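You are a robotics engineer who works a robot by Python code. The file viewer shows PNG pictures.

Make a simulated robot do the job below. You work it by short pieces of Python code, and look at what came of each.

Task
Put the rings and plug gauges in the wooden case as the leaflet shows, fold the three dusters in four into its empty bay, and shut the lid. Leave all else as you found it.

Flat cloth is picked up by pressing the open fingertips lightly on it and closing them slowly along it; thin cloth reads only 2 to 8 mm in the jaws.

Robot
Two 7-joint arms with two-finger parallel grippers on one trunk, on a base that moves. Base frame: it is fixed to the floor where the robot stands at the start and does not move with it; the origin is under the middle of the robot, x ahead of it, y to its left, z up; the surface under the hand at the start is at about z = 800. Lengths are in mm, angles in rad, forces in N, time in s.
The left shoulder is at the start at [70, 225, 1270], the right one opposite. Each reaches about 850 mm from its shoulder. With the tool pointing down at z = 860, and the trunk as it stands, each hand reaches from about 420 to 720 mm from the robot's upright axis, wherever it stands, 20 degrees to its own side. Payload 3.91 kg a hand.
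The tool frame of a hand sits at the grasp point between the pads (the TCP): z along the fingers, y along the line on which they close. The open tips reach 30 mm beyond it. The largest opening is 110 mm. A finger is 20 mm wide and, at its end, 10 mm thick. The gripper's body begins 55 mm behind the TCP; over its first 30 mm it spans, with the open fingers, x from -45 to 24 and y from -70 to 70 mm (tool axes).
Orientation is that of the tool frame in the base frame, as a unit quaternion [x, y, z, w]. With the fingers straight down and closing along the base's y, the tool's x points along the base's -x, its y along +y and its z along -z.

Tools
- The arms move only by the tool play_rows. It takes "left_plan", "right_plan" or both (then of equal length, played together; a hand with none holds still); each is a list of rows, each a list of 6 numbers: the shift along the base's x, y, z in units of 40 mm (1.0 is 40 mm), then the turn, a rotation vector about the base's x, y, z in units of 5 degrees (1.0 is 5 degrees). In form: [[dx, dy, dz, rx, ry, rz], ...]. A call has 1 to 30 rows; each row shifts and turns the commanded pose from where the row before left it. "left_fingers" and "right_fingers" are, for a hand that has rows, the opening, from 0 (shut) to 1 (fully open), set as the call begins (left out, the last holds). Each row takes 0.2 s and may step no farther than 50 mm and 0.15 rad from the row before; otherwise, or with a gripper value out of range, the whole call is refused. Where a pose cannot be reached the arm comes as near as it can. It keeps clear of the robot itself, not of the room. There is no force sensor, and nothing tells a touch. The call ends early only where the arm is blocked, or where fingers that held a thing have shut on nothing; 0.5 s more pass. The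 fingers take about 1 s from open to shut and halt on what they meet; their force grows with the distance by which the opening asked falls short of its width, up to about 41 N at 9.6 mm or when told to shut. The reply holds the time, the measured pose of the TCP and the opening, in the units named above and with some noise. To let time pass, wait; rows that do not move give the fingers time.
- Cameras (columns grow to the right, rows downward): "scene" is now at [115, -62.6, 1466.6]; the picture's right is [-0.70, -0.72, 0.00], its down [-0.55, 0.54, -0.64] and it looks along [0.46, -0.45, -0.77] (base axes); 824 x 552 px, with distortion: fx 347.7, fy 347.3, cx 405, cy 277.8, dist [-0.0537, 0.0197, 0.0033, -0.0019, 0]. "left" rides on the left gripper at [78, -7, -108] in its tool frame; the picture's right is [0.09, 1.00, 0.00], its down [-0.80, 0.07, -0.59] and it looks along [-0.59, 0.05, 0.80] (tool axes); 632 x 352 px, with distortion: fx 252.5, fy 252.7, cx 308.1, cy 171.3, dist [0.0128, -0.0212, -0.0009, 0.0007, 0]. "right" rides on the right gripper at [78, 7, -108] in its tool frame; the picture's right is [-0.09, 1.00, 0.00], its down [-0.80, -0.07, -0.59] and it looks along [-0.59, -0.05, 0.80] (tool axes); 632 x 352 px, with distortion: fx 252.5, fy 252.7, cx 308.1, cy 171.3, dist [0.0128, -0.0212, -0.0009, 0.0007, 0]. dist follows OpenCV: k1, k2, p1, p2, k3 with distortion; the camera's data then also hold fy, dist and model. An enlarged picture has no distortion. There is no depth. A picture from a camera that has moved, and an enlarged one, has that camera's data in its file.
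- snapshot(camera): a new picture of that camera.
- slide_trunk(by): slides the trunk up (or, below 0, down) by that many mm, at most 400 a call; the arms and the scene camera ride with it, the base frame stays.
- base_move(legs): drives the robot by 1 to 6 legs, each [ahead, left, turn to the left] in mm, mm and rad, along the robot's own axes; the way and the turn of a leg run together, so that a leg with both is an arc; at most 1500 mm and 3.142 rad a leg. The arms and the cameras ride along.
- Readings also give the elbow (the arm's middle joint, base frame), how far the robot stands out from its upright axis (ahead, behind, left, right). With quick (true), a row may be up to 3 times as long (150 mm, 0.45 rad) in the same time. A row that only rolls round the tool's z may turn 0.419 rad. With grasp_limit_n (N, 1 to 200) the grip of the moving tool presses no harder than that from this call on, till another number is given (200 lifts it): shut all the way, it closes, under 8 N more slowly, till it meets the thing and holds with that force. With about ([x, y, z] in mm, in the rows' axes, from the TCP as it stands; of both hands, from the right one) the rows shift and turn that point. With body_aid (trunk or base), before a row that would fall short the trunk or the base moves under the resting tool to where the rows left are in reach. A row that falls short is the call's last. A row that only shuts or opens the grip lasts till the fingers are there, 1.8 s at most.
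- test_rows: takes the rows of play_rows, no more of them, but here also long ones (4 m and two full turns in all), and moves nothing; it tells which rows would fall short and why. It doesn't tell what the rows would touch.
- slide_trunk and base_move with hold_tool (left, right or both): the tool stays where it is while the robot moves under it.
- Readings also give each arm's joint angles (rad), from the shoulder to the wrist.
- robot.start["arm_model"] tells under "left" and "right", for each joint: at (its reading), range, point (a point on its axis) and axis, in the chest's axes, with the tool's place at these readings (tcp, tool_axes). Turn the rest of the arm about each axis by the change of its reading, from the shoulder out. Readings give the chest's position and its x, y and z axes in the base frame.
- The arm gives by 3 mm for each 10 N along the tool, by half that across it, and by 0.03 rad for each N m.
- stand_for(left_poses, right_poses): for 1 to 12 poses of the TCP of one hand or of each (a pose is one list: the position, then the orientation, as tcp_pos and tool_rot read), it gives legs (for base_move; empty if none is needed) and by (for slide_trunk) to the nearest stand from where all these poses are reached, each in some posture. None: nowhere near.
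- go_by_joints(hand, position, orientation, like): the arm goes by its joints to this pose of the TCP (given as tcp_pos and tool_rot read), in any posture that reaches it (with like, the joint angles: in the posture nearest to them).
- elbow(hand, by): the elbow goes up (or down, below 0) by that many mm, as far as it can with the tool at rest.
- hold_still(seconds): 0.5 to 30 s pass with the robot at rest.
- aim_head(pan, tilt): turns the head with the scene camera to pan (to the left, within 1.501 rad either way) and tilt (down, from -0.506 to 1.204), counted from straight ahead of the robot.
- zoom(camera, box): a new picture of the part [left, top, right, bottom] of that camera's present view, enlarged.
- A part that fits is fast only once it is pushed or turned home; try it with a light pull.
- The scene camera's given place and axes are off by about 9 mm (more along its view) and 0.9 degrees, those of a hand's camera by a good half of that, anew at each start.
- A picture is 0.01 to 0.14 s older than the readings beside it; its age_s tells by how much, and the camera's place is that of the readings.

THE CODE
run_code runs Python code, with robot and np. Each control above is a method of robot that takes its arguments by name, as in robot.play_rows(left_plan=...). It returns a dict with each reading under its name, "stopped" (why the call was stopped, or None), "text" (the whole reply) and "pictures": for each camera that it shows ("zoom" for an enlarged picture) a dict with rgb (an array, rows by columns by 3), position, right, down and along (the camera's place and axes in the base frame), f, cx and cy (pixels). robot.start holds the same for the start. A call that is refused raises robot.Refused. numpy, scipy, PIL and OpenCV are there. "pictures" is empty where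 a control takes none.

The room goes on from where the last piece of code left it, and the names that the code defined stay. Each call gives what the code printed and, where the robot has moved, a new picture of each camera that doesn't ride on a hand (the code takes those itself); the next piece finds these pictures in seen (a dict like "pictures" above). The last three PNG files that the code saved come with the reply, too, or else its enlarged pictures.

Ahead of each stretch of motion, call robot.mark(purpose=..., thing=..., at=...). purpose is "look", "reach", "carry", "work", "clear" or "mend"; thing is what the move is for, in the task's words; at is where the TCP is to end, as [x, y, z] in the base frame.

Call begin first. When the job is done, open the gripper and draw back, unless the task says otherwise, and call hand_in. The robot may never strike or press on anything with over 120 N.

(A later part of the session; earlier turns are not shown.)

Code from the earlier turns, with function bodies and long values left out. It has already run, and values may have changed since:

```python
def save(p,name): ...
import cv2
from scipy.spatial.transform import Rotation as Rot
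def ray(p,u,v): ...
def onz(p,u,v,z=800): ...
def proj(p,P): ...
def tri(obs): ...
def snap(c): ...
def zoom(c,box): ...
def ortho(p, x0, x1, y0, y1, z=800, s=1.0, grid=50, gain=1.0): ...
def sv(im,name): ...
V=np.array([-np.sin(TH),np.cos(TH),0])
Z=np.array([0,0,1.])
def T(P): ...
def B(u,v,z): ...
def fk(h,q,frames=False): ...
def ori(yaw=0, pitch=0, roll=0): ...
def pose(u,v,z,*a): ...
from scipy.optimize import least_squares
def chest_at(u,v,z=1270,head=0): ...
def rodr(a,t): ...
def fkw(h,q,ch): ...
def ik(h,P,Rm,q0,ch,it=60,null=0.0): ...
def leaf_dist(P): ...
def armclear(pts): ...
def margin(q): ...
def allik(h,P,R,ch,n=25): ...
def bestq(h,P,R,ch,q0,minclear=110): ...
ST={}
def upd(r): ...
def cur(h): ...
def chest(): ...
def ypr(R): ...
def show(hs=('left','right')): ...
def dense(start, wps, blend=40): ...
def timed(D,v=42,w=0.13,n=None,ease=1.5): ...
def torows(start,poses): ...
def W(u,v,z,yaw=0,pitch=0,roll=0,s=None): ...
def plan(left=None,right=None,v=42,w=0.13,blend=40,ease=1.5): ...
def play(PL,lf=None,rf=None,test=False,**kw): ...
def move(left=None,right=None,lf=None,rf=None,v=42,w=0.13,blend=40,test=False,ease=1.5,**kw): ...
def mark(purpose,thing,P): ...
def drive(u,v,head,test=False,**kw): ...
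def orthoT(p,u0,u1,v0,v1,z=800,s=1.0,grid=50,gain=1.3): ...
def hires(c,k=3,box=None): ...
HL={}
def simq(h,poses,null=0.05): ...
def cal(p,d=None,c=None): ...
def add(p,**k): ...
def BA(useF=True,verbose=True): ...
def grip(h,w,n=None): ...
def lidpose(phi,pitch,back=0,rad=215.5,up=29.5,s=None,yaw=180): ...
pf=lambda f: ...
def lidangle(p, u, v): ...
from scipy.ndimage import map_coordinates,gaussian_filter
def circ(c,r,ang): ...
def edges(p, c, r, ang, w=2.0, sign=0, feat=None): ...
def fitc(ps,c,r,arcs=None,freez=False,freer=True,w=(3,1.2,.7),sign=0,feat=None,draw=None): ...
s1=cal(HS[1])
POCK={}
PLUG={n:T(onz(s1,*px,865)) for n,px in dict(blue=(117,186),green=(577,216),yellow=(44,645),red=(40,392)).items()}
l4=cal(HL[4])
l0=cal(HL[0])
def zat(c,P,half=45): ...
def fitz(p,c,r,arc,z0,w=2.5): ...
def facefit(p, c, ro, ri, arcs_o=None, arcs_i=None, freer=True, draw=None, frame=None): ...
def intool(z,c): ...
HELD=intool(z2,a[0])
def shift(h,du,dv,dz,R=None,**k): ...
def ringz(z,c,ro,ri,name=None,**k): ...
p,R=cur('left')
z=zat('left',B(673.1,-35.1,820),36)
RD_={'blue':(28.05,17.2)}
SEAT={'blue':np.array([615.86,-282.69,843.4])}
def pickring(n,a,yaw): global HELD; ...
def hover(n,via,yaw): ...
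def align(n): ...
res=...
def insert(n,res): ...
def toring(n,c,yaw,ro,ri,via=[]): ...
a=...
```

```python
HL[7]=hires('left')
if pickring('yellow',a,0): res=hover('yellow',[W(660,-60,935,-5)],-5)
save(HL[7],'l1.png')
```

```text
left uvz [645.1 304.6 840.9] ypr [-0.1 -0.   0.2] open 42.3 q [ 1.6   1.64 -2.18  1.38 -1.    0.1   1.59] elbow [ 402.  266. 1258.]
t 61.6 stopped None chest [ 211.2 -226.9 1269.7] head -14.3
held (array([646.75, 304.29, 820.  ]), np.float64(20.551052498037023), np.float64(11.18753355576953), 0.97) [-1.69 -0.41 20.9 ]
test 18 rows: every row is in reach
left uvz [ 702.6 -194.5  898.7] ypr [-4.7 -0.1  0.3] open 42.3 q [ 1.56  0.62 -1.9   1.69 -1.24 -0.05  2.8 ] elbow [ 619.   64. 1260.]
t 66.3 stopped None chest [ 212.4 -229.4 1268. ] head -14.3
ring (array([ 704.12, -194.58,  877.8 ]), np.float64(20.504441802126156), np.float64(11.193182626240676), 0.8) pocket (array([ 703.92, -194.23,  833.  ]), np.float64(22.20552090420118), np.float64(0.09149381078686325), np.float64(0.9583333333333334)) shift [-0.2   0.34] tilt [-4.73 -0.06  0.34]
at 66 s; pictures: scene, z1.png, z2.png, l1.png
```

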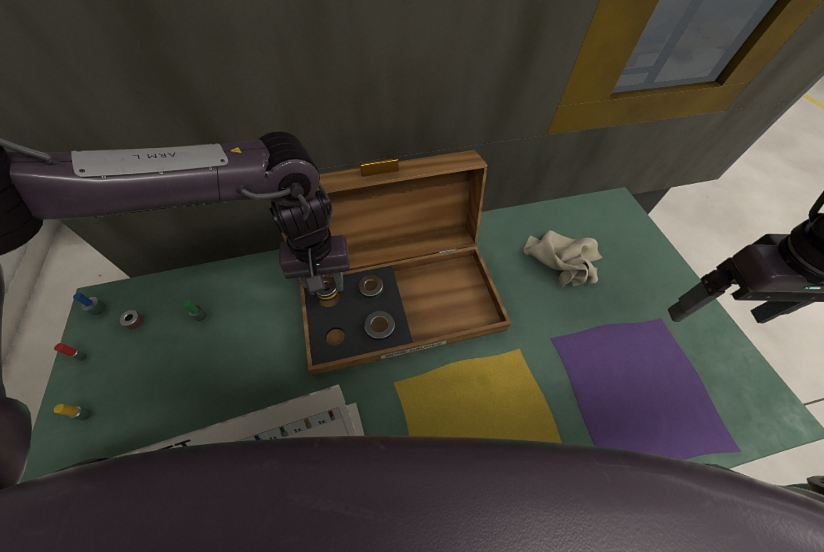

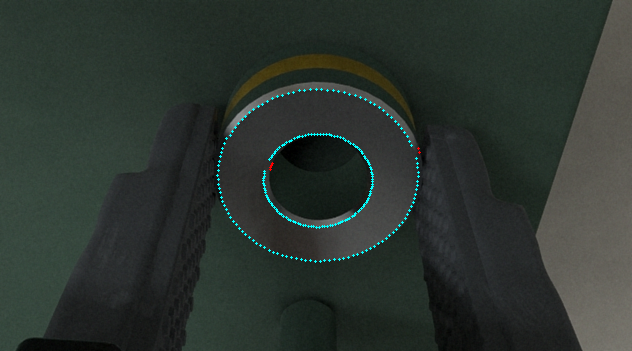

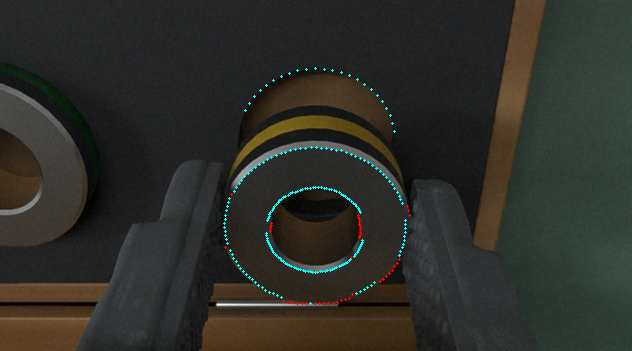

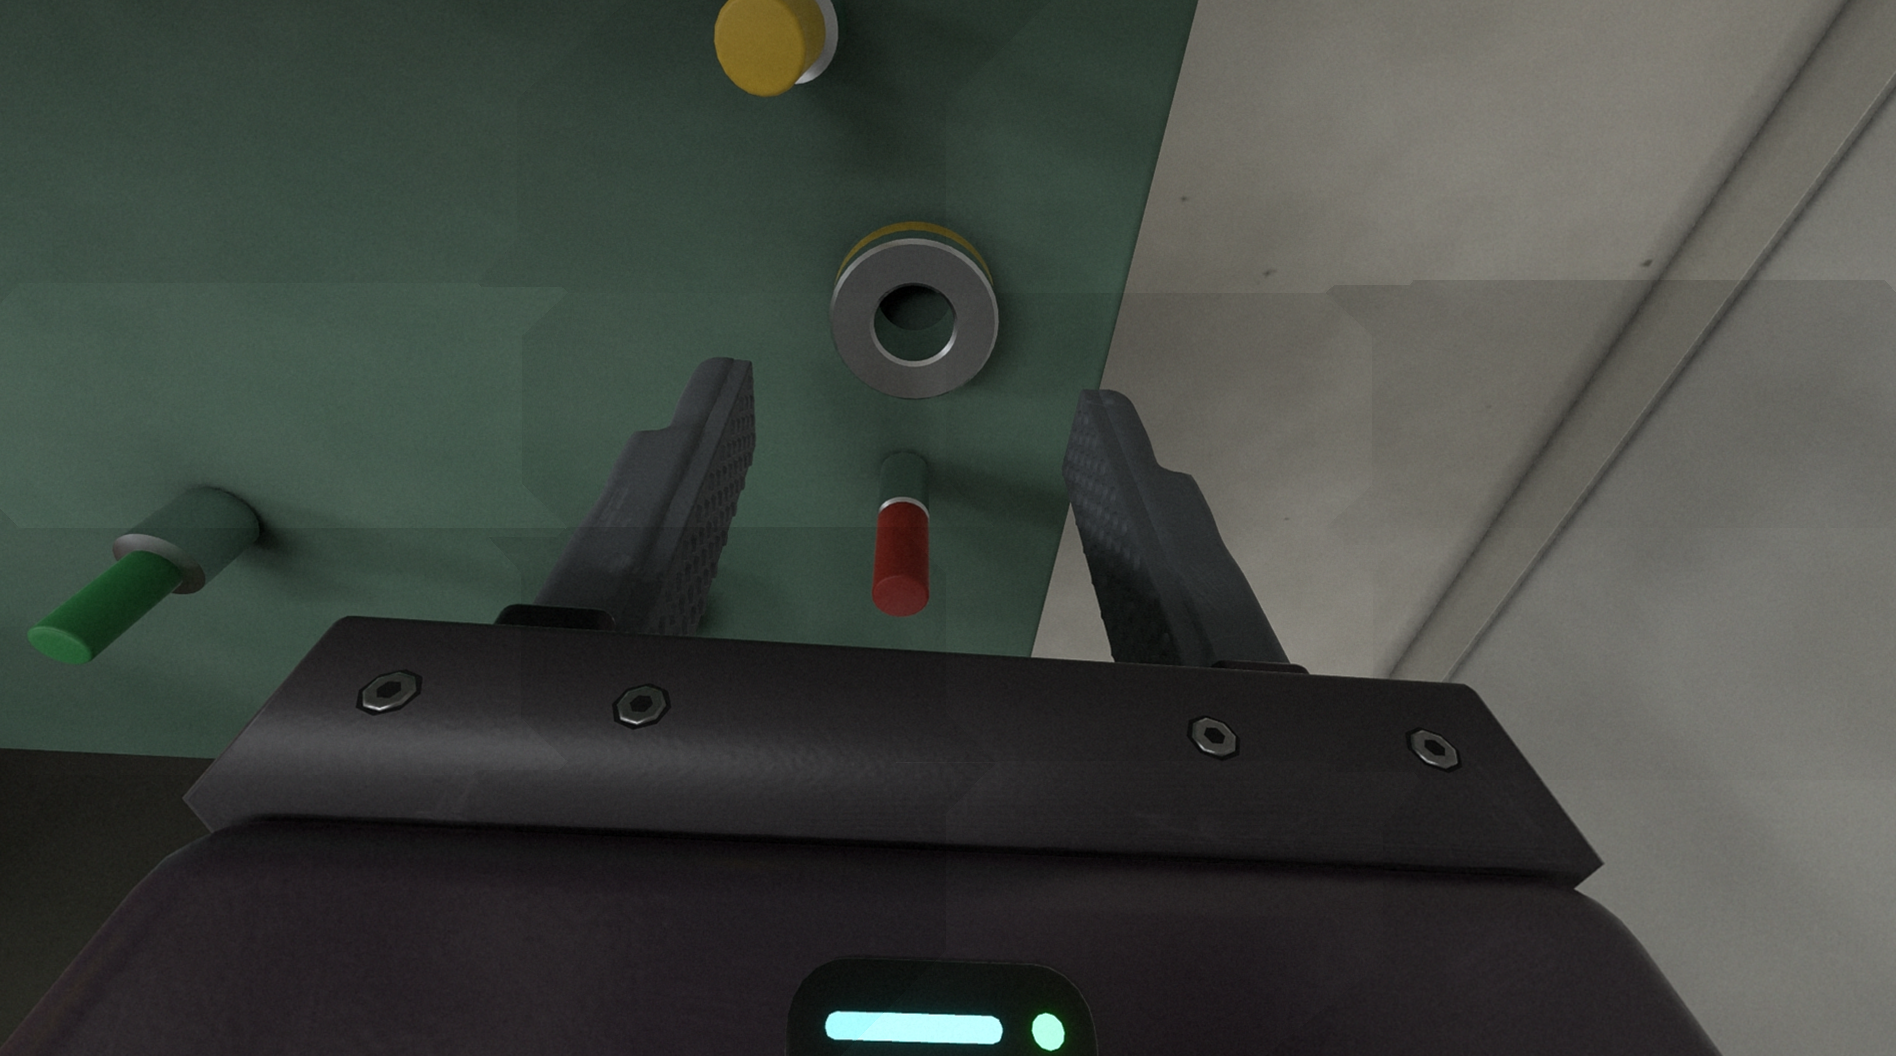

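```python
def insert(n,res):
    d,a,b=res;p,R=cur('left');dz=843.7-a[0][2]
    move(left=[(p+B(d[0],d[1],dz+14),R,12),(p+B(d[0],d[1],dz),R,6)],blend=0);show(['left'])
    p,R=cur('left');z=zat('left',p+R.apply(HELD),36);a2=ringz(z,T(p+R.apply(HELD)),*RD_[n],'z1.png');print(a2,intool(z,a2[0])-HELD)
    ok=a2[0][2]<845.2 and np.linalg.norm(intool(z,a2[0])-HELD)<0.8
    if ok:
        mark('clear',n+' ring',p+[0,0,50]);grip('left',2*RD_[n][0]+16)
        z=zat('left',B(*a2[0]),36);a3=ringz(z,[a2[0][0],a2[0][1],844],*RD_[n],'z1.png');SEAT[n]=a3[0];print('seated',a3)
    return ok
rr=T(onz(l4,1310,52,820));print(rr)
if insert('yellow',res): a=toring('red',rr,0,17,9,[W(690,-80,930,-5)])
```

```text
[762.58 216.45 820.  ]
left uvz [ 702.6 -194.3  864.9] ypr [-4.7 -0.1  0.3] open 42.3 q [ 1.49  0.6  -1.92  1.63 -1.18 -0.09  2.77] elbow [ 619.   58. 1242.]
t 67.8 stopped None chest [ 212.3 -229.5 1268.1] head -14.3
(array([ 704.08, -194.52,  844.  ]), np.float64(20.544848867321097), np.float64(11.197410162124074), 0.96) [0.2  0.16 0.  ]
seated (array([ 704.1 , -194.33,  844.  ]), np.float64(20.49844988990689), np.float64(11.16164040814652), 0.97)
test 14 rows: every row is in reach
left uvz [763.1 215.2 896.5] ypr [-0.2  0.2 -0.3] open 57.4 q [ 1.62  1.32 -2.03  1.25 -1.18  0.14  1.78] elbow [ 492.  229. 1267.]
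t 72.2 stopped None chest [ 212.  -227.5 1270.7] head -14.3
(array([762.22, 216.67, 820.  ]), np.float64(16.9874847623551), np.float64(9.176869579607413), 0.9)
at 72 s; pictures: scene, z1.png, z2.png
```

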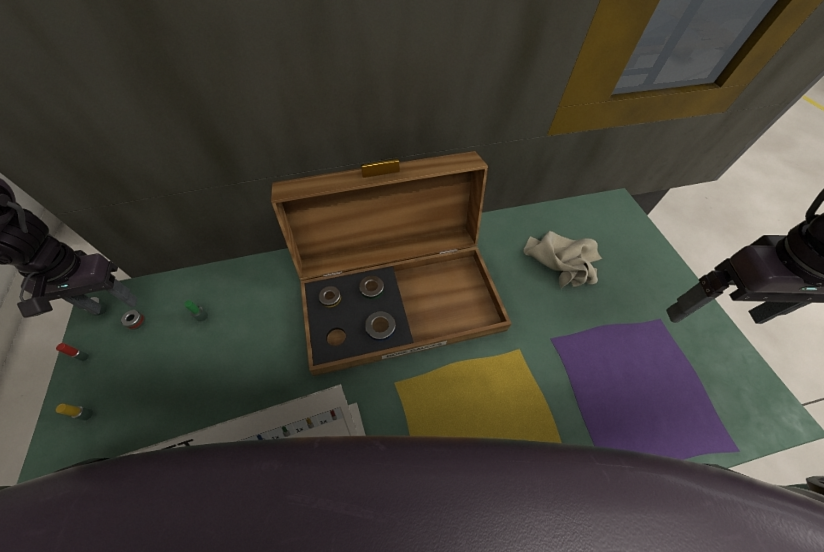

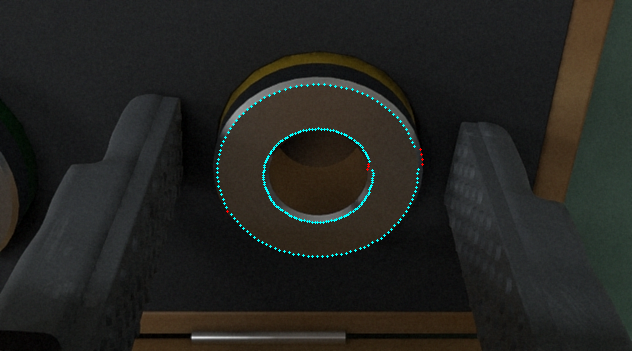

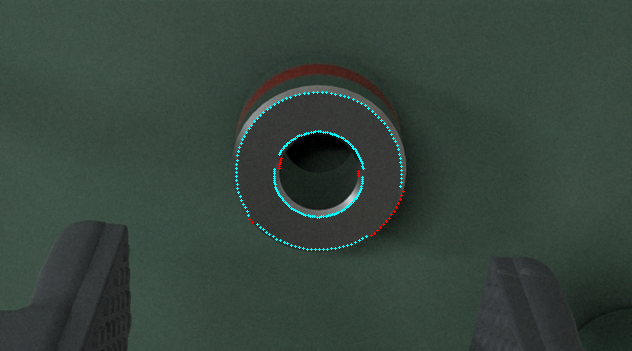

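```python
HL[8]=hires('left')
if pickring('red',a,0): res=hover('red',[W(665,-60,935,-18)],-25)
save(HL[8],'l1.png')
```

```text
left uvz [762.  217.  841.6] ypr [-0.1 -0.1  0.1] open 35.3 q [ 1.46  1.24 -2.04  1.17 -1.02  0.18  1.8 ] elbow [ 509.  215. 1250.]
t 75.0 stopped None chest [ 212.1 -227.3 1270.7] head -14.3
held (array([762.5 , 216.97, 820.  ]), np.float64(16.999901082254702), np.float64(9.195607936178154), 0.94) [-0.51 -0.08 21.6 ]
test 16 rows: every row is in reach
left uvz [ 616.  -193.9  898.3] ypr [-24.9  -0.1  -0.1] open 35.3 q [ 1.56  0.67 -1.94  1.99 -1.23 -0.16  2.68] elbow [ 614.   78. 1260.]
t 79.3 stopped None chest [ 212.1 -229.4 1270. ] head -14.3
ring (array([ 616.28, -194.1 ,  876.7 ]), np.float64(17.020888635234762), np.float64(9.18261376969655), 0.86) pocket (array([ 615.72, -194.39,  833.  ]), np.float64(18.738047251705243), np.float64(0.051707837500460485), np.float64(1.0)) shift [-0.56 -0.29] tilt [-24.91  -0.07  -0.15]
at 79 s; pictures: scene, z1.png, z2.png, l1.png
```

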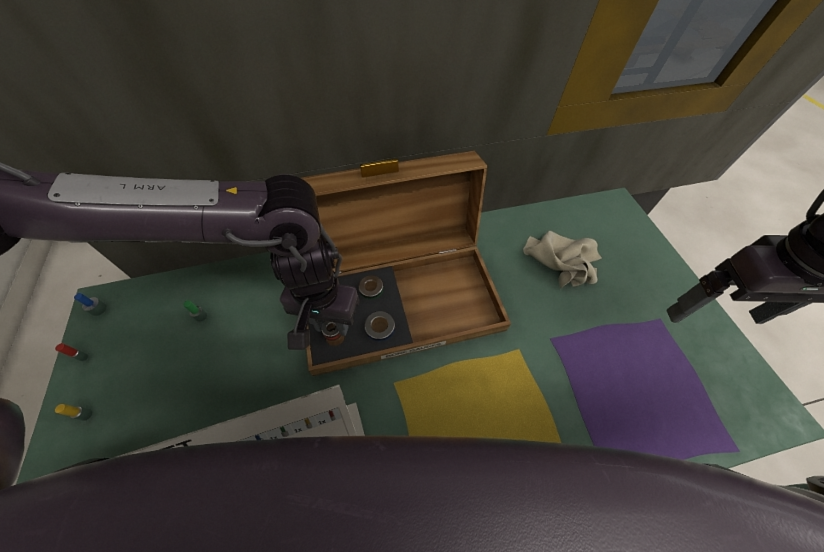

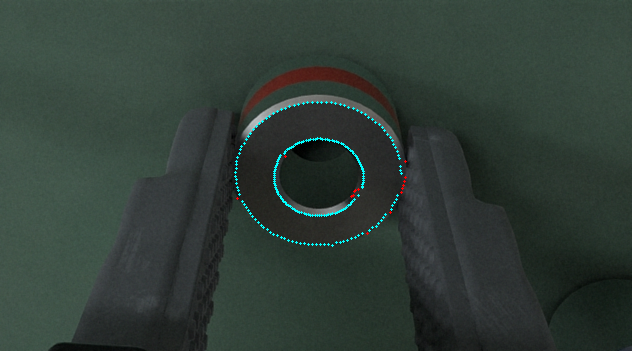

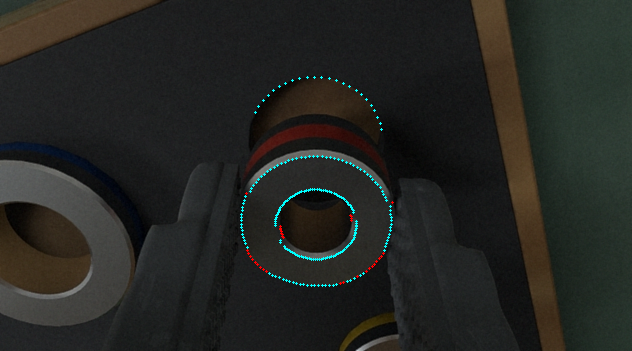

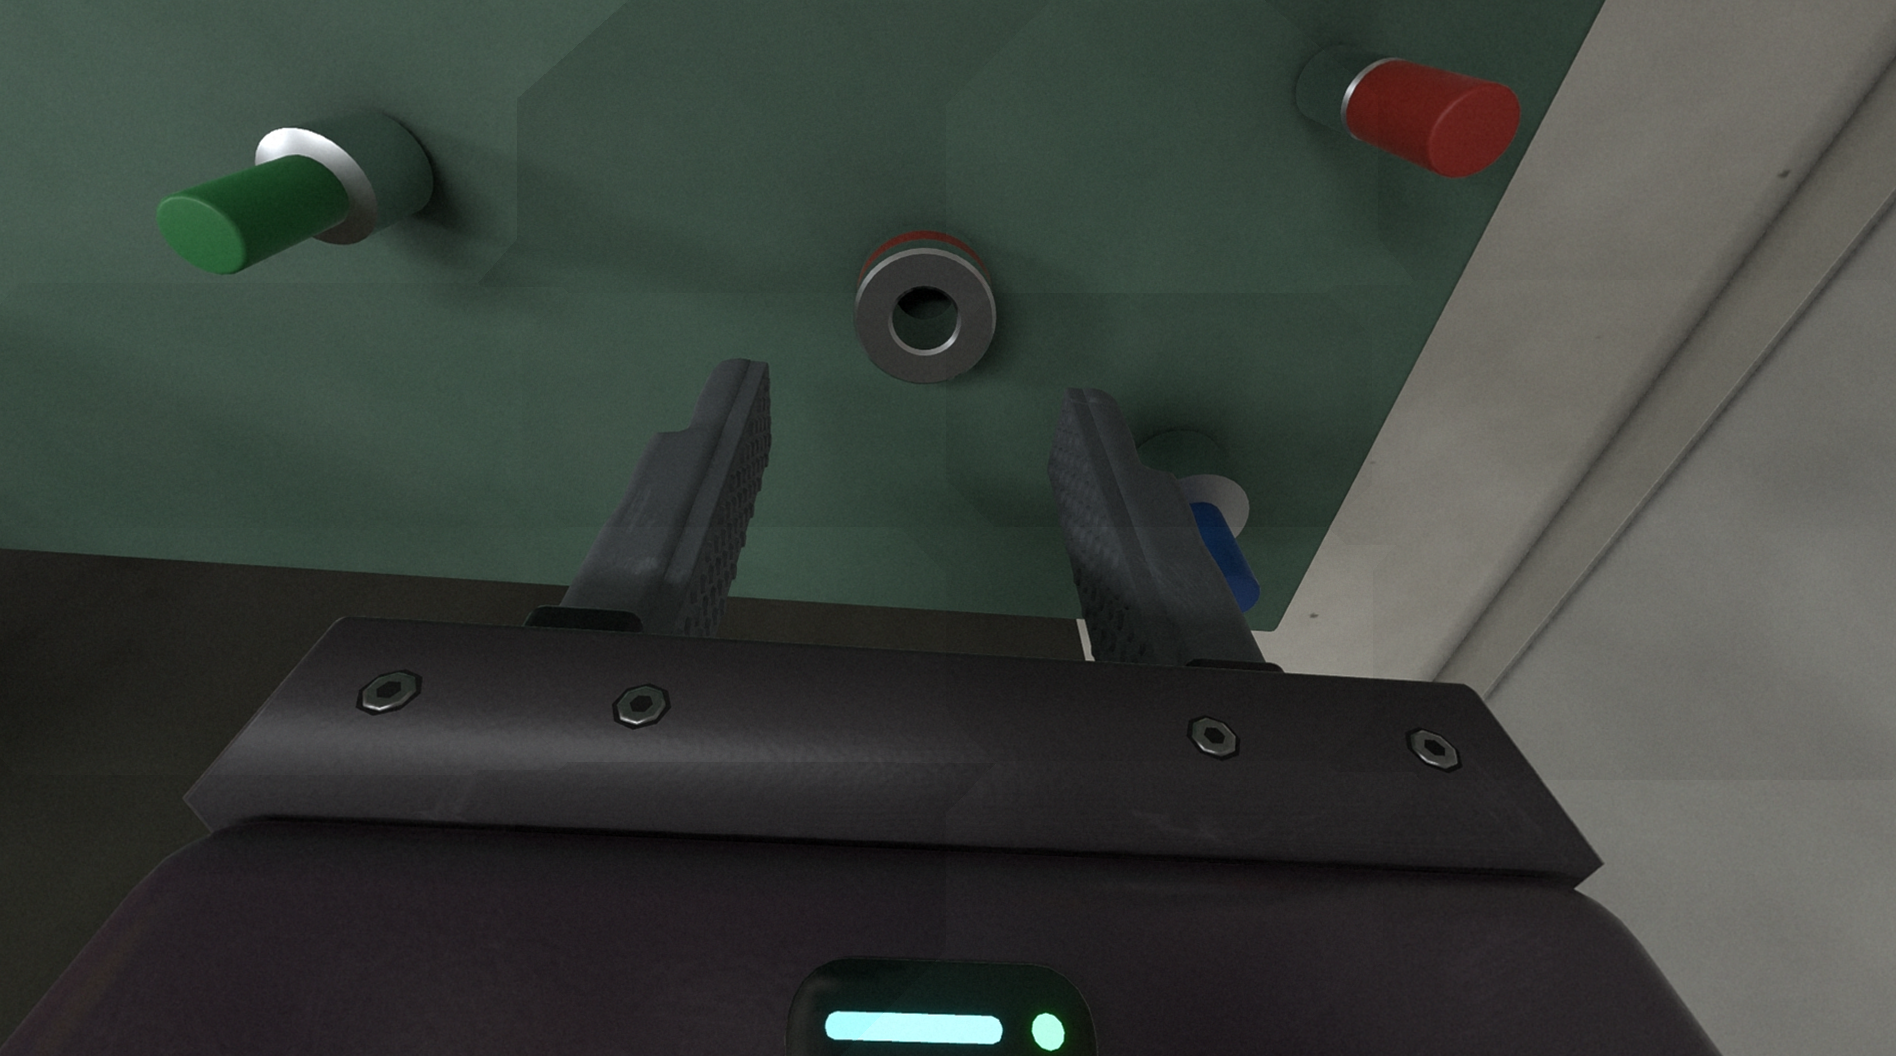

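```python
l7=cal(HL[7]);l8=cal(HL[8])
for n,o in {'green':[(l7,60,644),(l8,200,234),(l0,1708,352)],'red':[(l7,901,596),(l8,1475,130)],'yellow':[(l7,762,42),(s1,44,645)]}.items():
    X,e=tri(o);print(n,T(X),e);PLUG[n]=T(X)
PLUG['blue']=T(onz(l4,1657,322,855));print(PLUG['blue'])
def toplug(n,yaw,via=[]):
    c=PLUG[n];p,R=cur('left');mark('reach',n+' plug gauge',B(c[0],c[1],862))
    PL=plan(left=[(np.r_[p[:2],945],R)]+via+[W(c[0],c[1],940,yaw),W(c[0],c[1],905,yaw,s=25)],blend=40);t=play(PL,test=True)
    if 'every row' not in t:return
    play(PL,lf=44);show(['left'])
    z=zat('left',B(c[0],c[1],830),30);save(z,'z2.png');return z
if insert('red',res): zp=toplug('blue',10,[W(690,-40,945,-10)])
```

```text
green [741.19  79.59 857.4 ] [0.47 0.85 1.27]
red [703.26 306.05 858.06] [0.05 0.05]
yellow [583.31 274.47 857.42] [0.17 0.17]
[815.45 303.45 855.  ]
left uvz [ 618.3 -195.2  869.5] ypr [-24.9   0.3  -0.2] open 35.3 q [ 1.5   0.65 -1.96  1.93 -1.17 -0.21  2.64] elbow [ 615.   72. 1245.]
t 80.7 stopped None chest [ 212.7 -229.6 1270.2] head -14.3
(array([ 617.31, -195.03,  847.91]), np.float64(17.66213352084288), np.float64(10.814566808908543), 0.62) [ 1.59 -0.06 -0.01]
at 81 s; pictures: scene, z1.png
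```

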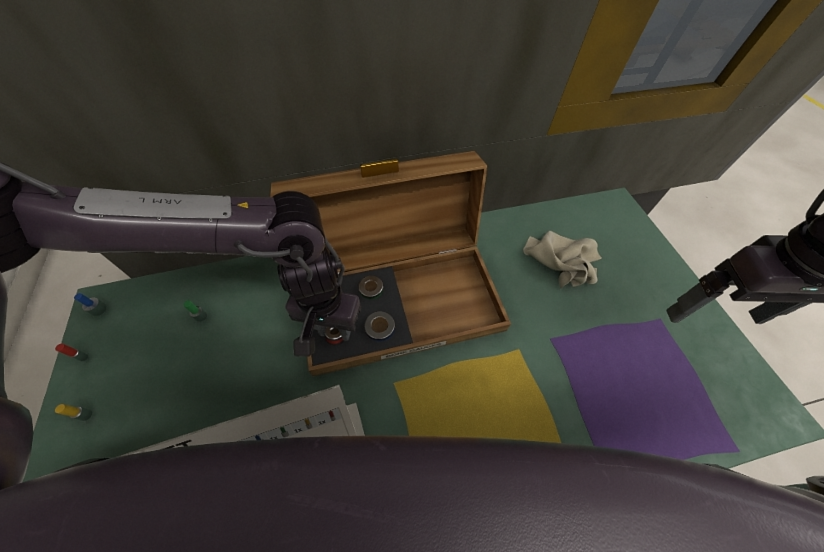

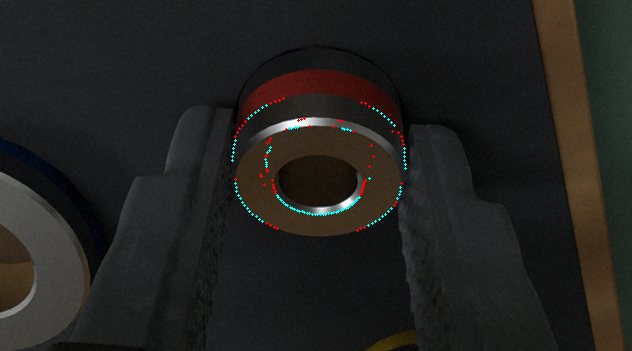

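```python
p,R=cur('left');z=zat('left',p+R.apply([3,0,27]),26);zc=cal(z)
im=np.clip(np.array(z['rgb'])*2.2,0,255).astype(np.uint8);im=cv2.resize(im,None,fx=2,fy=2,interpolation=cv2.INTER_CUBIC)
for uv in proj(zc,circ(np.array([615.72,-194.39,833]),18.74,np.radians(np.arange(0,360,6.)))):cv2.circle(im,(int(uv[0]*2+.5),int(uv[1]*2+.5)),1,(0,255,255),-1)
sv(im,'z1.png')
zs=zoom('scene',[305,305,365,355]);save(zs,'s.png')
```

```text
at 81 s; pictures: z1.png, s.png
```

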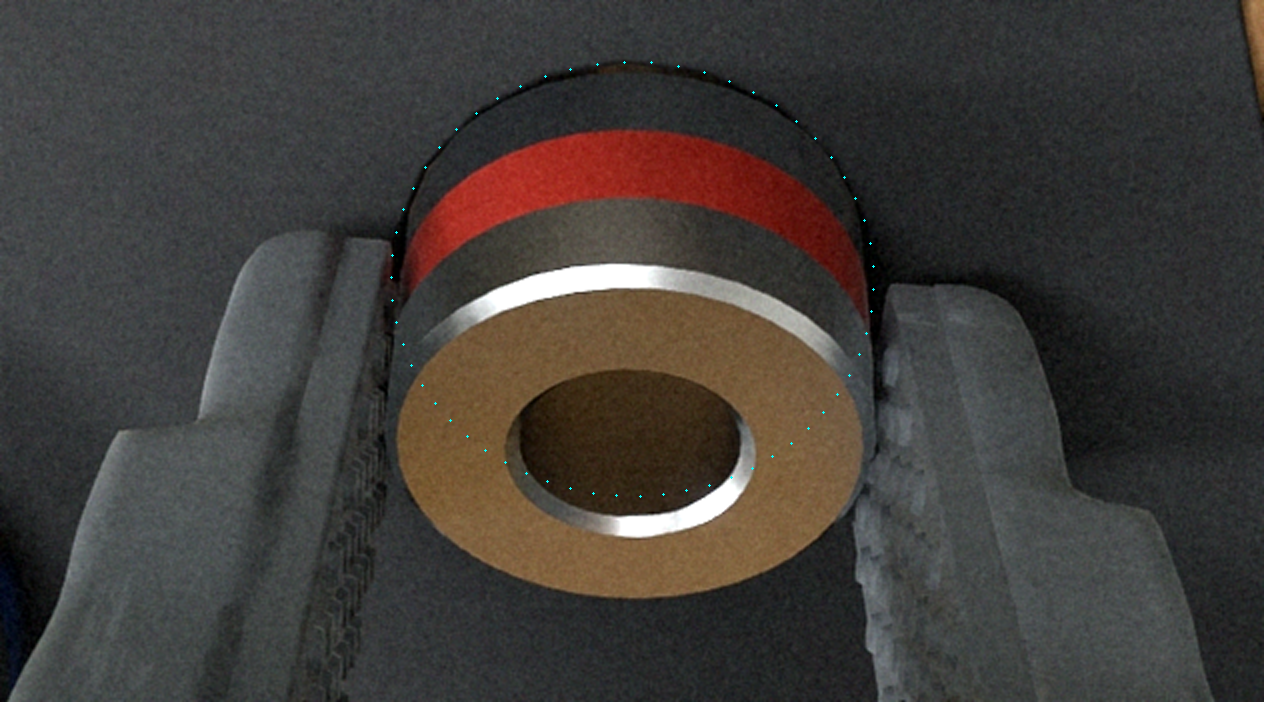

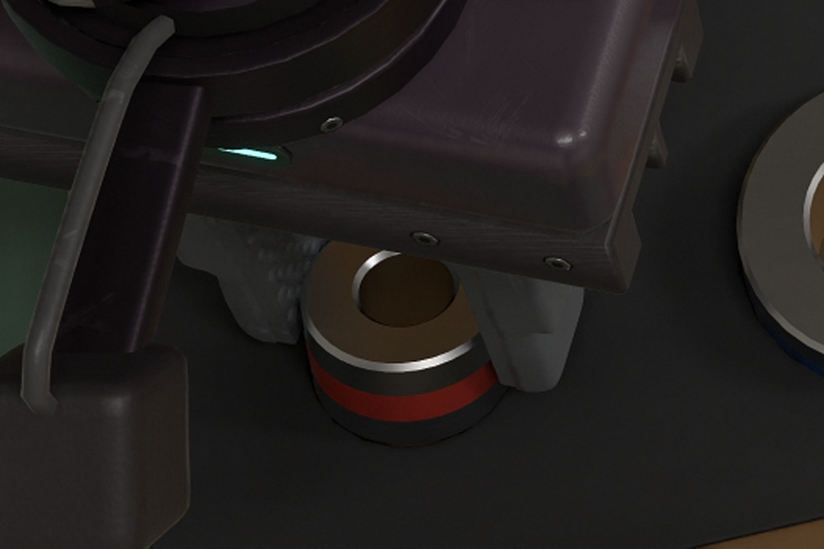

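```python
def facepose(p,c,nrm,ro,ri,draw=None):
    if '_g' not in p: p['_g']=gaussian_filter(np.asarray(p['rgb'],float),(1,1,0))
    G=p['_g'];c=np.array(c,float);nrm=np.array(nrm,float);ang=np.radians(np.arange(0,360,3.))
    for w in (3,2,1.4,1.1):
        e1=np.cross(V,nrm);e1/=np.linalg.norm(e1);e2=np.cross(nrm,e1);pts=[];rr=[]
        for r,sg in((ro,1),(ri,-1)):
            ds=np.arange(-w,w,.04);UV=np.array([proj(p,c+(r+sg*d)*(np.cos(ang)[:,None]*e1+np.sin(ang)[:,None]*e2)) for d in ds])
            I=np.stack([map_coordinates(G[...,k],[UV[...,1],UV[...,0]],order=1,mode='nearest') for k in range(3)],-1)
            g=np.linalg.norm(np.gradient(gaussian_filter(I,(2,1,0)),axis=0),axis=-1)/.04
            for j in range(len(ang)):
                x=g[:,j];th=max(.3*x.max(),2.5*np.median(x[:len(x)//3]));k=[i for i in range(3,len(x)-3) if x[i]>=th and x[i]==x[i-3:i+4].max()]
                if k:pts.append(UV[k[0],j]);rr.append(r)
        Rs=[ray(p,*x) for x in pts];O=np.array([o for o,d in Rs]);Dd=np.array([d for o,d in Rs]);rr=np.array(rr)
        def res(x):
            n=nrm+x[3]*e1+x[4]*e2;n/=np.linalg.norm(n);P=O+Dd*(((x[:3]-O)@n)/(Dd@n))[:,None];return np.linalg.norm(P-x[:3],axis=1)-rr
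        s=least_squares(res,np.r_[c,0,0],loss='cauchy',f_scale=.15,x_scale=[1,1,1,.03,.03]);e=res(s.x);c=s.x[:3];nrm=nrm+s.x[3]*e1+s.x[4]*e2;nrm/=np.linalg.norm(nrm)
    if draw is not None:
        for uv,x in zip(pts,e):cv2.circle(draw,(int(round(uv[0])),int(round(uv[1]))),1,(0,255,255) if abs(x)<.25 else (255,0,0),-1)
    return c,nrm,np.mean(np.abs(e)<.25)
p,R=cur('left');n0=R.apply([-np.sin(.3),0,-np.cos(.3)]);o,d=ray(zc,315,221);c0=o+d*(847.5-o[2])/d[2]
im=np.array(z['rgb']).copy();c,nr,q=facepose(zc,c0,n0,17.0,9.19,im);sv(im,'z1.png')
HELD=R.inv().apply(c-p);HN=R.inv().apply(nr);print(T(c),T(nr),q,HELD,HN,np.degrees(np.arccos(nr[2])))
def levelR(R,nr):
    ax=np.cross(nr,Z);return Rot.from_rotvec(ax/np.linalg.norm(ax)*np.arccos(np.clip(nr[2],-1,1)))*R
R2=levelR(R,nr);print(ypr(R2))
tgt=B(615.7,-194.4,858)-R2.apply(HELD)
PL=plan(left=[(p+[0,0,11],R),(tgt+B(2.8,-1,0)+[0,0,4.2],R2)],v=8,w=.08,blend=4);play(PL,test=True)
```

```text
[ 620.37 -196.19  848.66] [ 0.26 -0.1   0.96] 0.9916666666666667 [-2.2   0.09 20.85] [-0.29  0.01 -0.96] 16.438952866277525
[-25.05  16.74   0.74]
test 7 rows: every row is in reach
at 81 s; pictures: scene, z1.png
```

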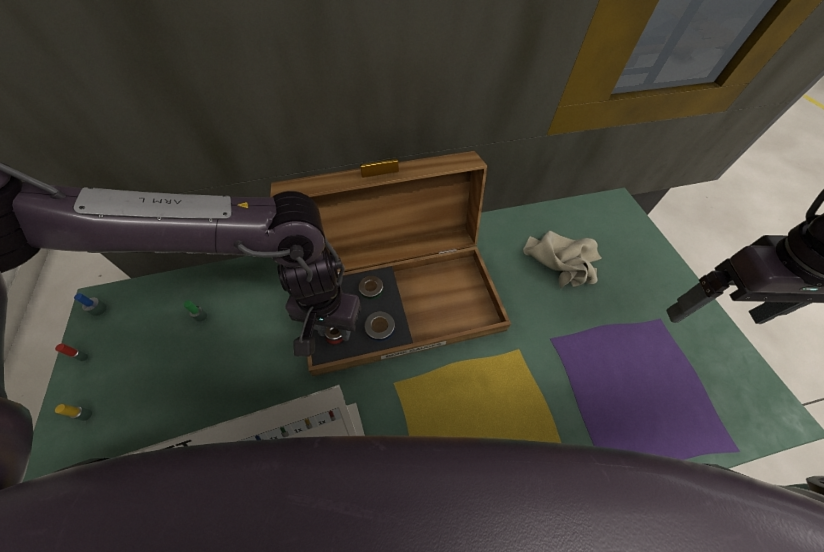

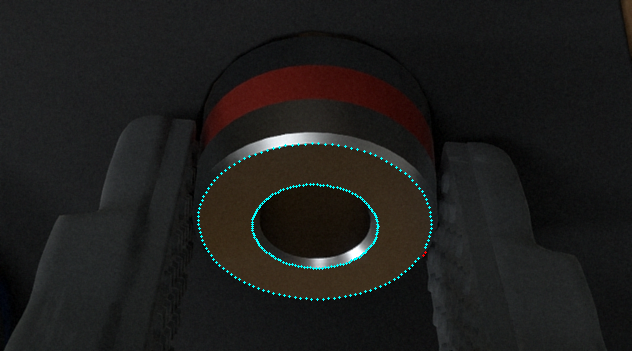

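```python
mark('mend','red ring',tgt)
move(left=[(p+[0,0,17],R),(tgt+B(2.8,-.8,5.5),R2)],v=8,w=.08,blend=4);show(['left']);print(T(tgt))
def ringpose(n):
    p,R=cur('left');z=zat('left',p+R.apply(HELD)-[0,0,9],28);zc=cal(z);im=np.clip(np.array(z['rgb'])*1.6,0,255).astype(np.uint8)
    c,nr,q=facepose(zc,p+R.apply(HELD),R.apply(HN),*RD_[n],im);yaw=ypr(R)[0]
    b=fitc([zc],POCK[n][0]+[.3,0,0],POCK[n][1],arcs=[(yaw+180-75,yaw+180+75)],w=(1.5,1.0,.6),freer=False,draw=im);sv(cv2.resize(im,None,fx=1.5,fy=1.5),'z1.png')
    print('top',T(c),'n',T(nr).round(3).tolist(),q,'bottom',T(c-20*nr),'pocket',b);return c,nr,b
c,nr,b=ringpose('red')
```

```text
left uvz [ 607.6 -190.7  878.7] ypr [-25.1  16.6   1. ] open 35.3 q [ 1.49  0.74 -2.02  2.15 -1.05 -0.59  2.69] elbow [ 603.  100. 1244.]
t 82.8 stopped None chest [ 211.9 -229.2 1271.1] head -14.3
[ 608.2  -191.29  877.33]
top [ 614.6  -193.72  859.21] n [-0.081, 0.019, 0.997] 0.9458333333333333 bottom [ 616.22 -194.1   839.28] pocket (array([ 615.92, -194.14,  833.  ]), np.float64(18.738047251705243), np.float64(0.07629763042582027), np.float64(0.98))
at 83 s; pictures: scene, z1.png
```

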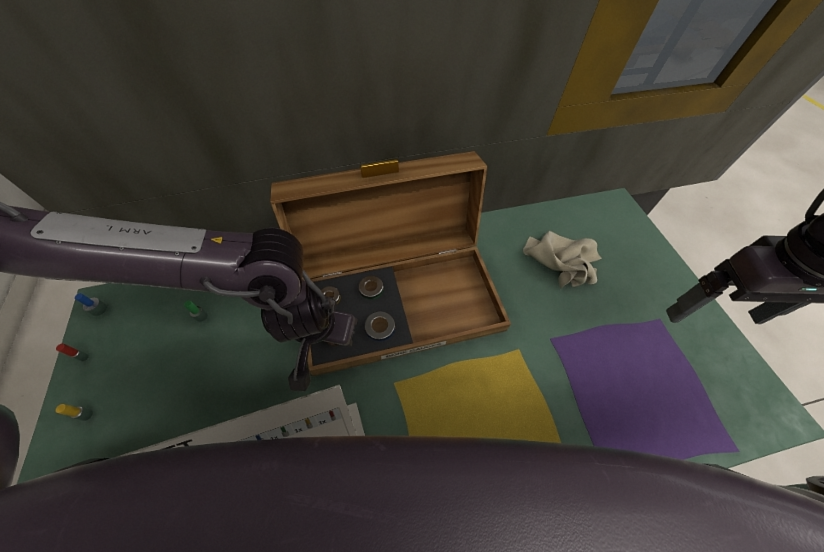

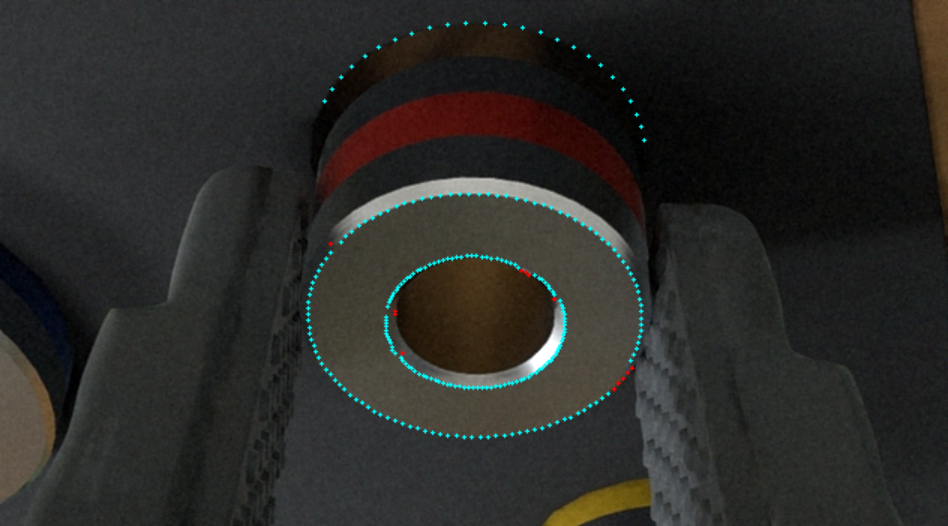

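```python
def relevel(c,nr,b,zb):
    global HELD,HN
    p,R=cur('left');HELD=R.inv().apply(c-p);HN=R.inv().apply(nr);HN[1]=0;HN/=np.linalg.norm(HN)
    R2=levelR(R,R.apply(HN));return B(b[0][0],b[0][1],zb+20)-R2.apply(HELD),R2
P2,R2=relevel(c,nr,b,836);print(ypr(R2),T(P2))
move(left=[(P2,R2)],v=6,w=.05);show(['left'])
c,nr,b=ringpose('red')
```

```text
[-24.87  11.98  -0.  ] [ 610.53 -191.54  876.04]
left uvz [ 610.9 -191.2  875.7] ypr [-24.8  12.   -0.2] open 35.3 q [ 1.49  0.74 -2.    2.1  -1.07 -0.48  2.66] elbow [ 604.   98. 1245.]
t 83.8 stopped None chest [ 212.  -229.1 1271.1] head -14.3
top [ 616.33 -193.93  855.51] n [-0.001, 0.006, 1.0] 0.9831932773109243 bottom [ 616.35 -194.05  835.51] pocket (array([ 615.47, -194.11,  833.  ]), np.float64(18.738047251705243), np.float64(0.0613970829595587), np.float64(1.0))
at 84 s; pictures: scene, z1.png
```

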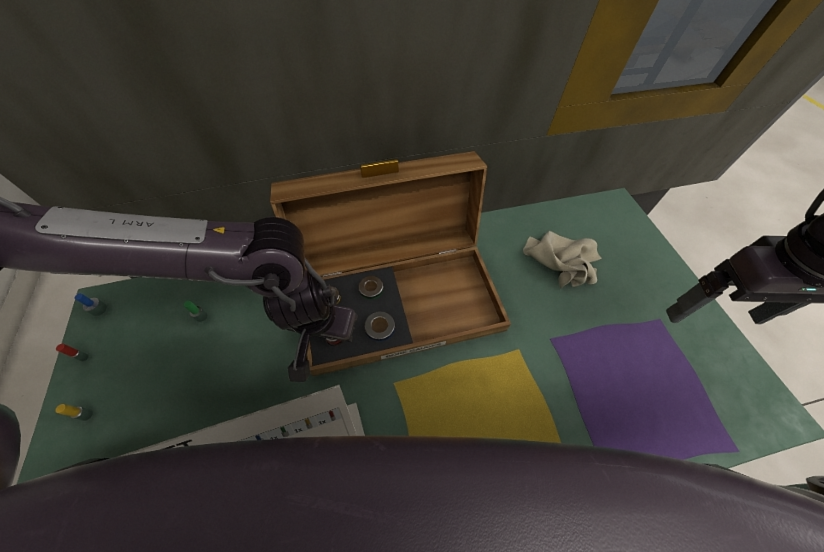

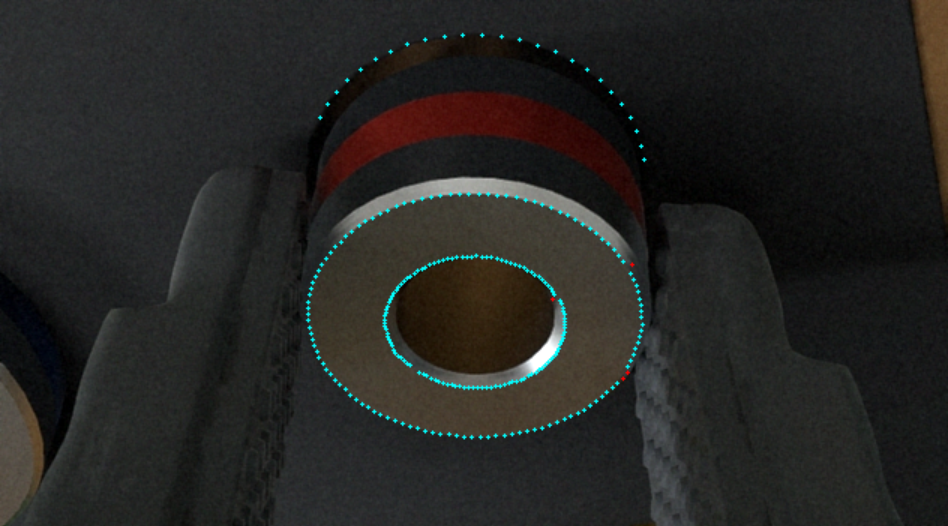

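```python
p,R=cur('left');HELD=R.inv().apply(c-p);HN=R.inv().apply(nr)
move(left=[(p+B(-.65,-.05,-1),R,2),(p+B(-.65,-.05,-10.2),R,4)],blend=0,ease=1);show(['left'])
c,nr,b=ringpose('red')
```

```text
left uvz [ 610.  -191.4  865.4] ypr [-24.7  12.   -0.2] open 35.3 q [ 1.47  0.73 -2.    2.08 -1.05 -0.5   2.65] elbow [ 604.   97. 1239.]
t 85.0 stopped None chest [ 211.9 -229.1 1271.1] head -14.3
top [ 615.55 -193.93  845.11] n [-0.002, 0.006, 1.0] 0.9958333333333333 bottom [ 615.59 -194.05  825.11] pocket (array([ 615.53, -194.29,  833.  ]), np.float64(18.738047251705243), np.float64(0.09794154441206615), np.float64(1.0))
at 85 s; pictures: scene, z1.png
```

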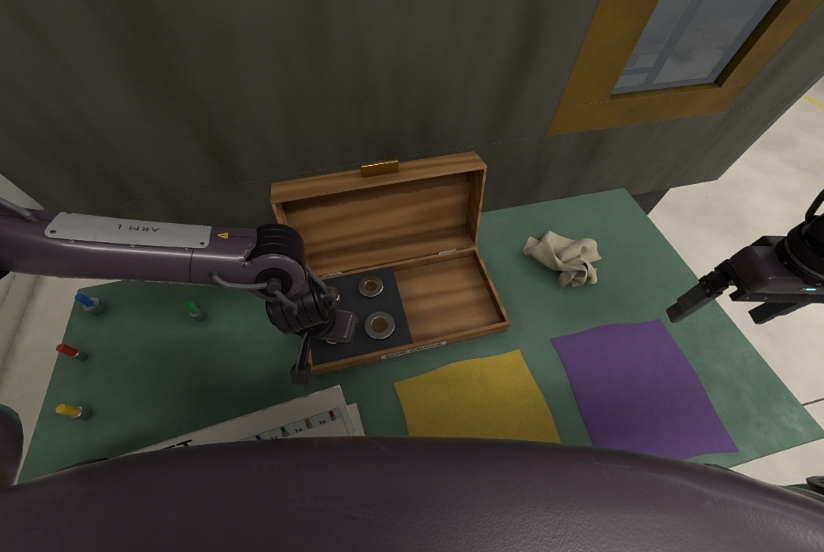

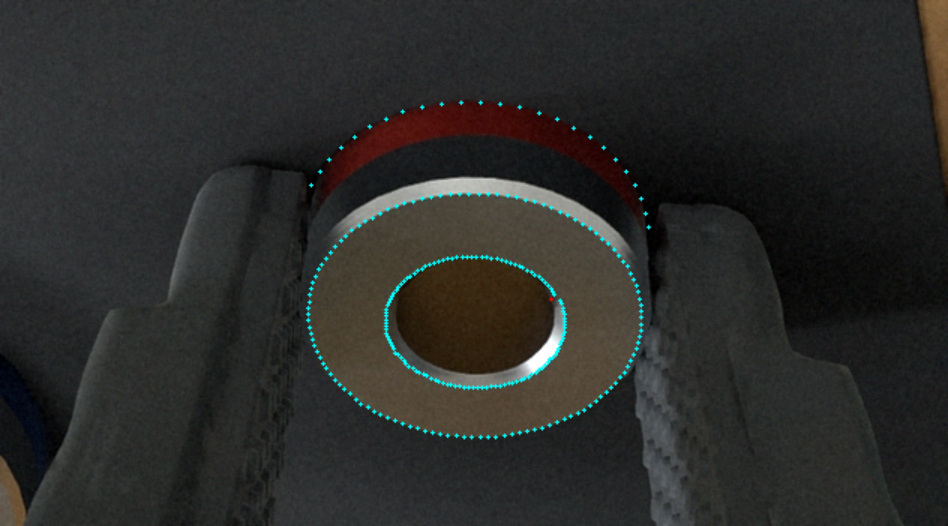

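```python
mark('clear','red ring',cur('left')[0]+[0,0,50]);grip('left',50)
z=zat('left',B(615.6,-194,844),30);a3=ringz(z,[615.6,-194,844],*RD_['red'],'z1.png');SEAT['red']=a3[0];print(a3)
PLUG['blue']=T(onz(l4,1657,322,857.5));print(PLUG['blue'])
zp=toplug('blue',10,[W(690,-40,945,-10)])
```

```text
(array([ 616.11, -194.09,  844.  ]), np.float64(17.075218460453428), np.float64(9.223779972292668), 0.96)
[814.4  300.87 857.5 ]
test 17 rows: every row is in reach
left uvz [815.6 302.4 903.6] ypr [ 9.6 -0.4  0.2] open 44.1 q [ 1.51  0.99 -2.21  0.52 -1.15  0.56  1.66] elbow [ 564.  163. 1247.]
t 89.7 stopped None chest [ 212.2 -227.2 1269.1] head -14.3
at 90 s; pictures: scene, z1.png, z2.png
```

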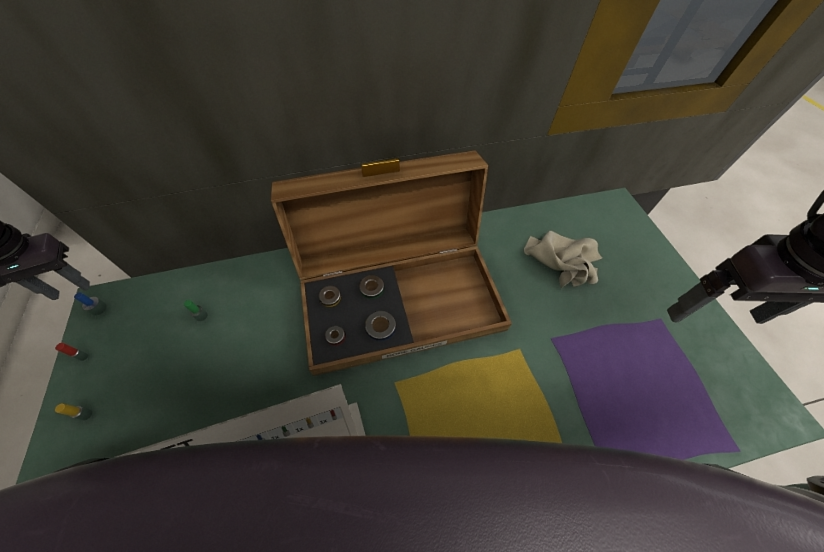

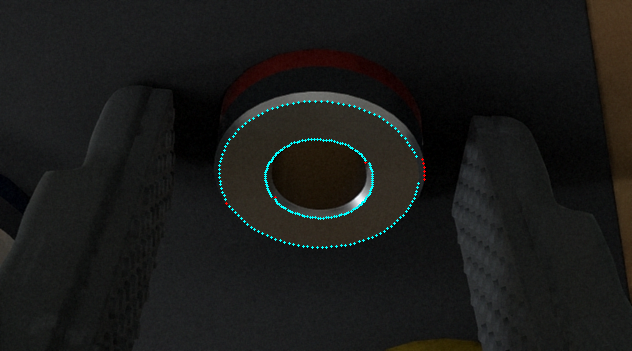

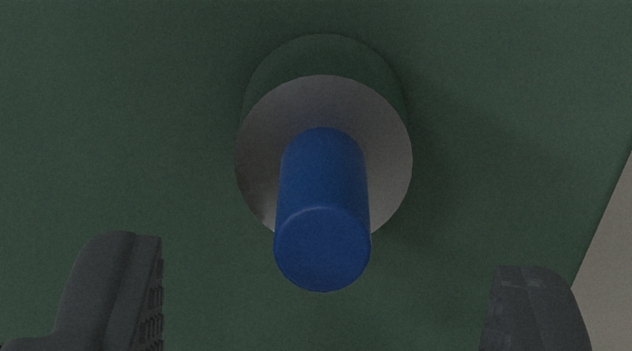

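```python
zc=cal(zp);im=np.clip(np.array(zp['rgb'])*1.6,0,255).astype(np.uint8);c=PLUG['blue']
t=fitc([zc],c,7.5,arcs=[(-70,90)],w=(2.5,1,.6),draw=im);print('top',t)
for zs in (822,824,826,828):
    s=fitc([zc],[c[0],c[1],zs],16,arcs=[(55,325)],w=(3,1,.6));print(zs,s)
for zs in (800,802):
    s=fitc([zc],[c[0],c[1],zs],16,arcs=[(130,250)],w=(2,1,.6),freer=False,draw=im);print(zs,s)
s=fitc([zc],[c[0],c[1],825],16,arcs=[(55,325)],w=(3,1,.6),draw=im)
sv(cv2.resize(im,None,fx=1.5,fy=1.5),'z1.png')
print(fitc([zc,l4],[c[0],c[1],825],16,arcs=[(100,260)],w=(3,1.5,1),freez=True))
```

```text
top (array([814.26, 301.4 , 857.5 ]), np.float64(7.353696236750957), np.float64(0.0027929639213173374), np.float64(1.0))
822 (array([815.11, 301.79, 822.  ]), np.float64(15.861487542254602), np.float64(0.0049172808636015475), np.float64(1.0))
824 (array([814.34, 301.59, 824.  ]), np.float64(15.693510000835468), np.float64(0.00617628151191596), np.float64(1.0))
826 (array([813.56, 301.39, 826.  ]), np.float64(15.523795477227845), np.float64(0.004546958397543932), np.float64(1.0))
828 (array([812.79, 301.19, 828.  ]), np.float64(15.35378719273685), np.float64(0.004784030096402603), np.float64(1.0))
800 (array([814.77, 301.69, 800.  ]), 16, np.float64(0.0525643623086971), np.float64(1.0))
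802 (array([814.22, 301.6 , 802.  ]), 16, np.float64(0.056113023363490555), np.float64(0.95))
(array([815.02, 301.72, 822.55]), np.float64(15.877437404476582), np.float64(0.048473058847551265), np.float64(1.0))
at 90 s; pictures: z1.png
```

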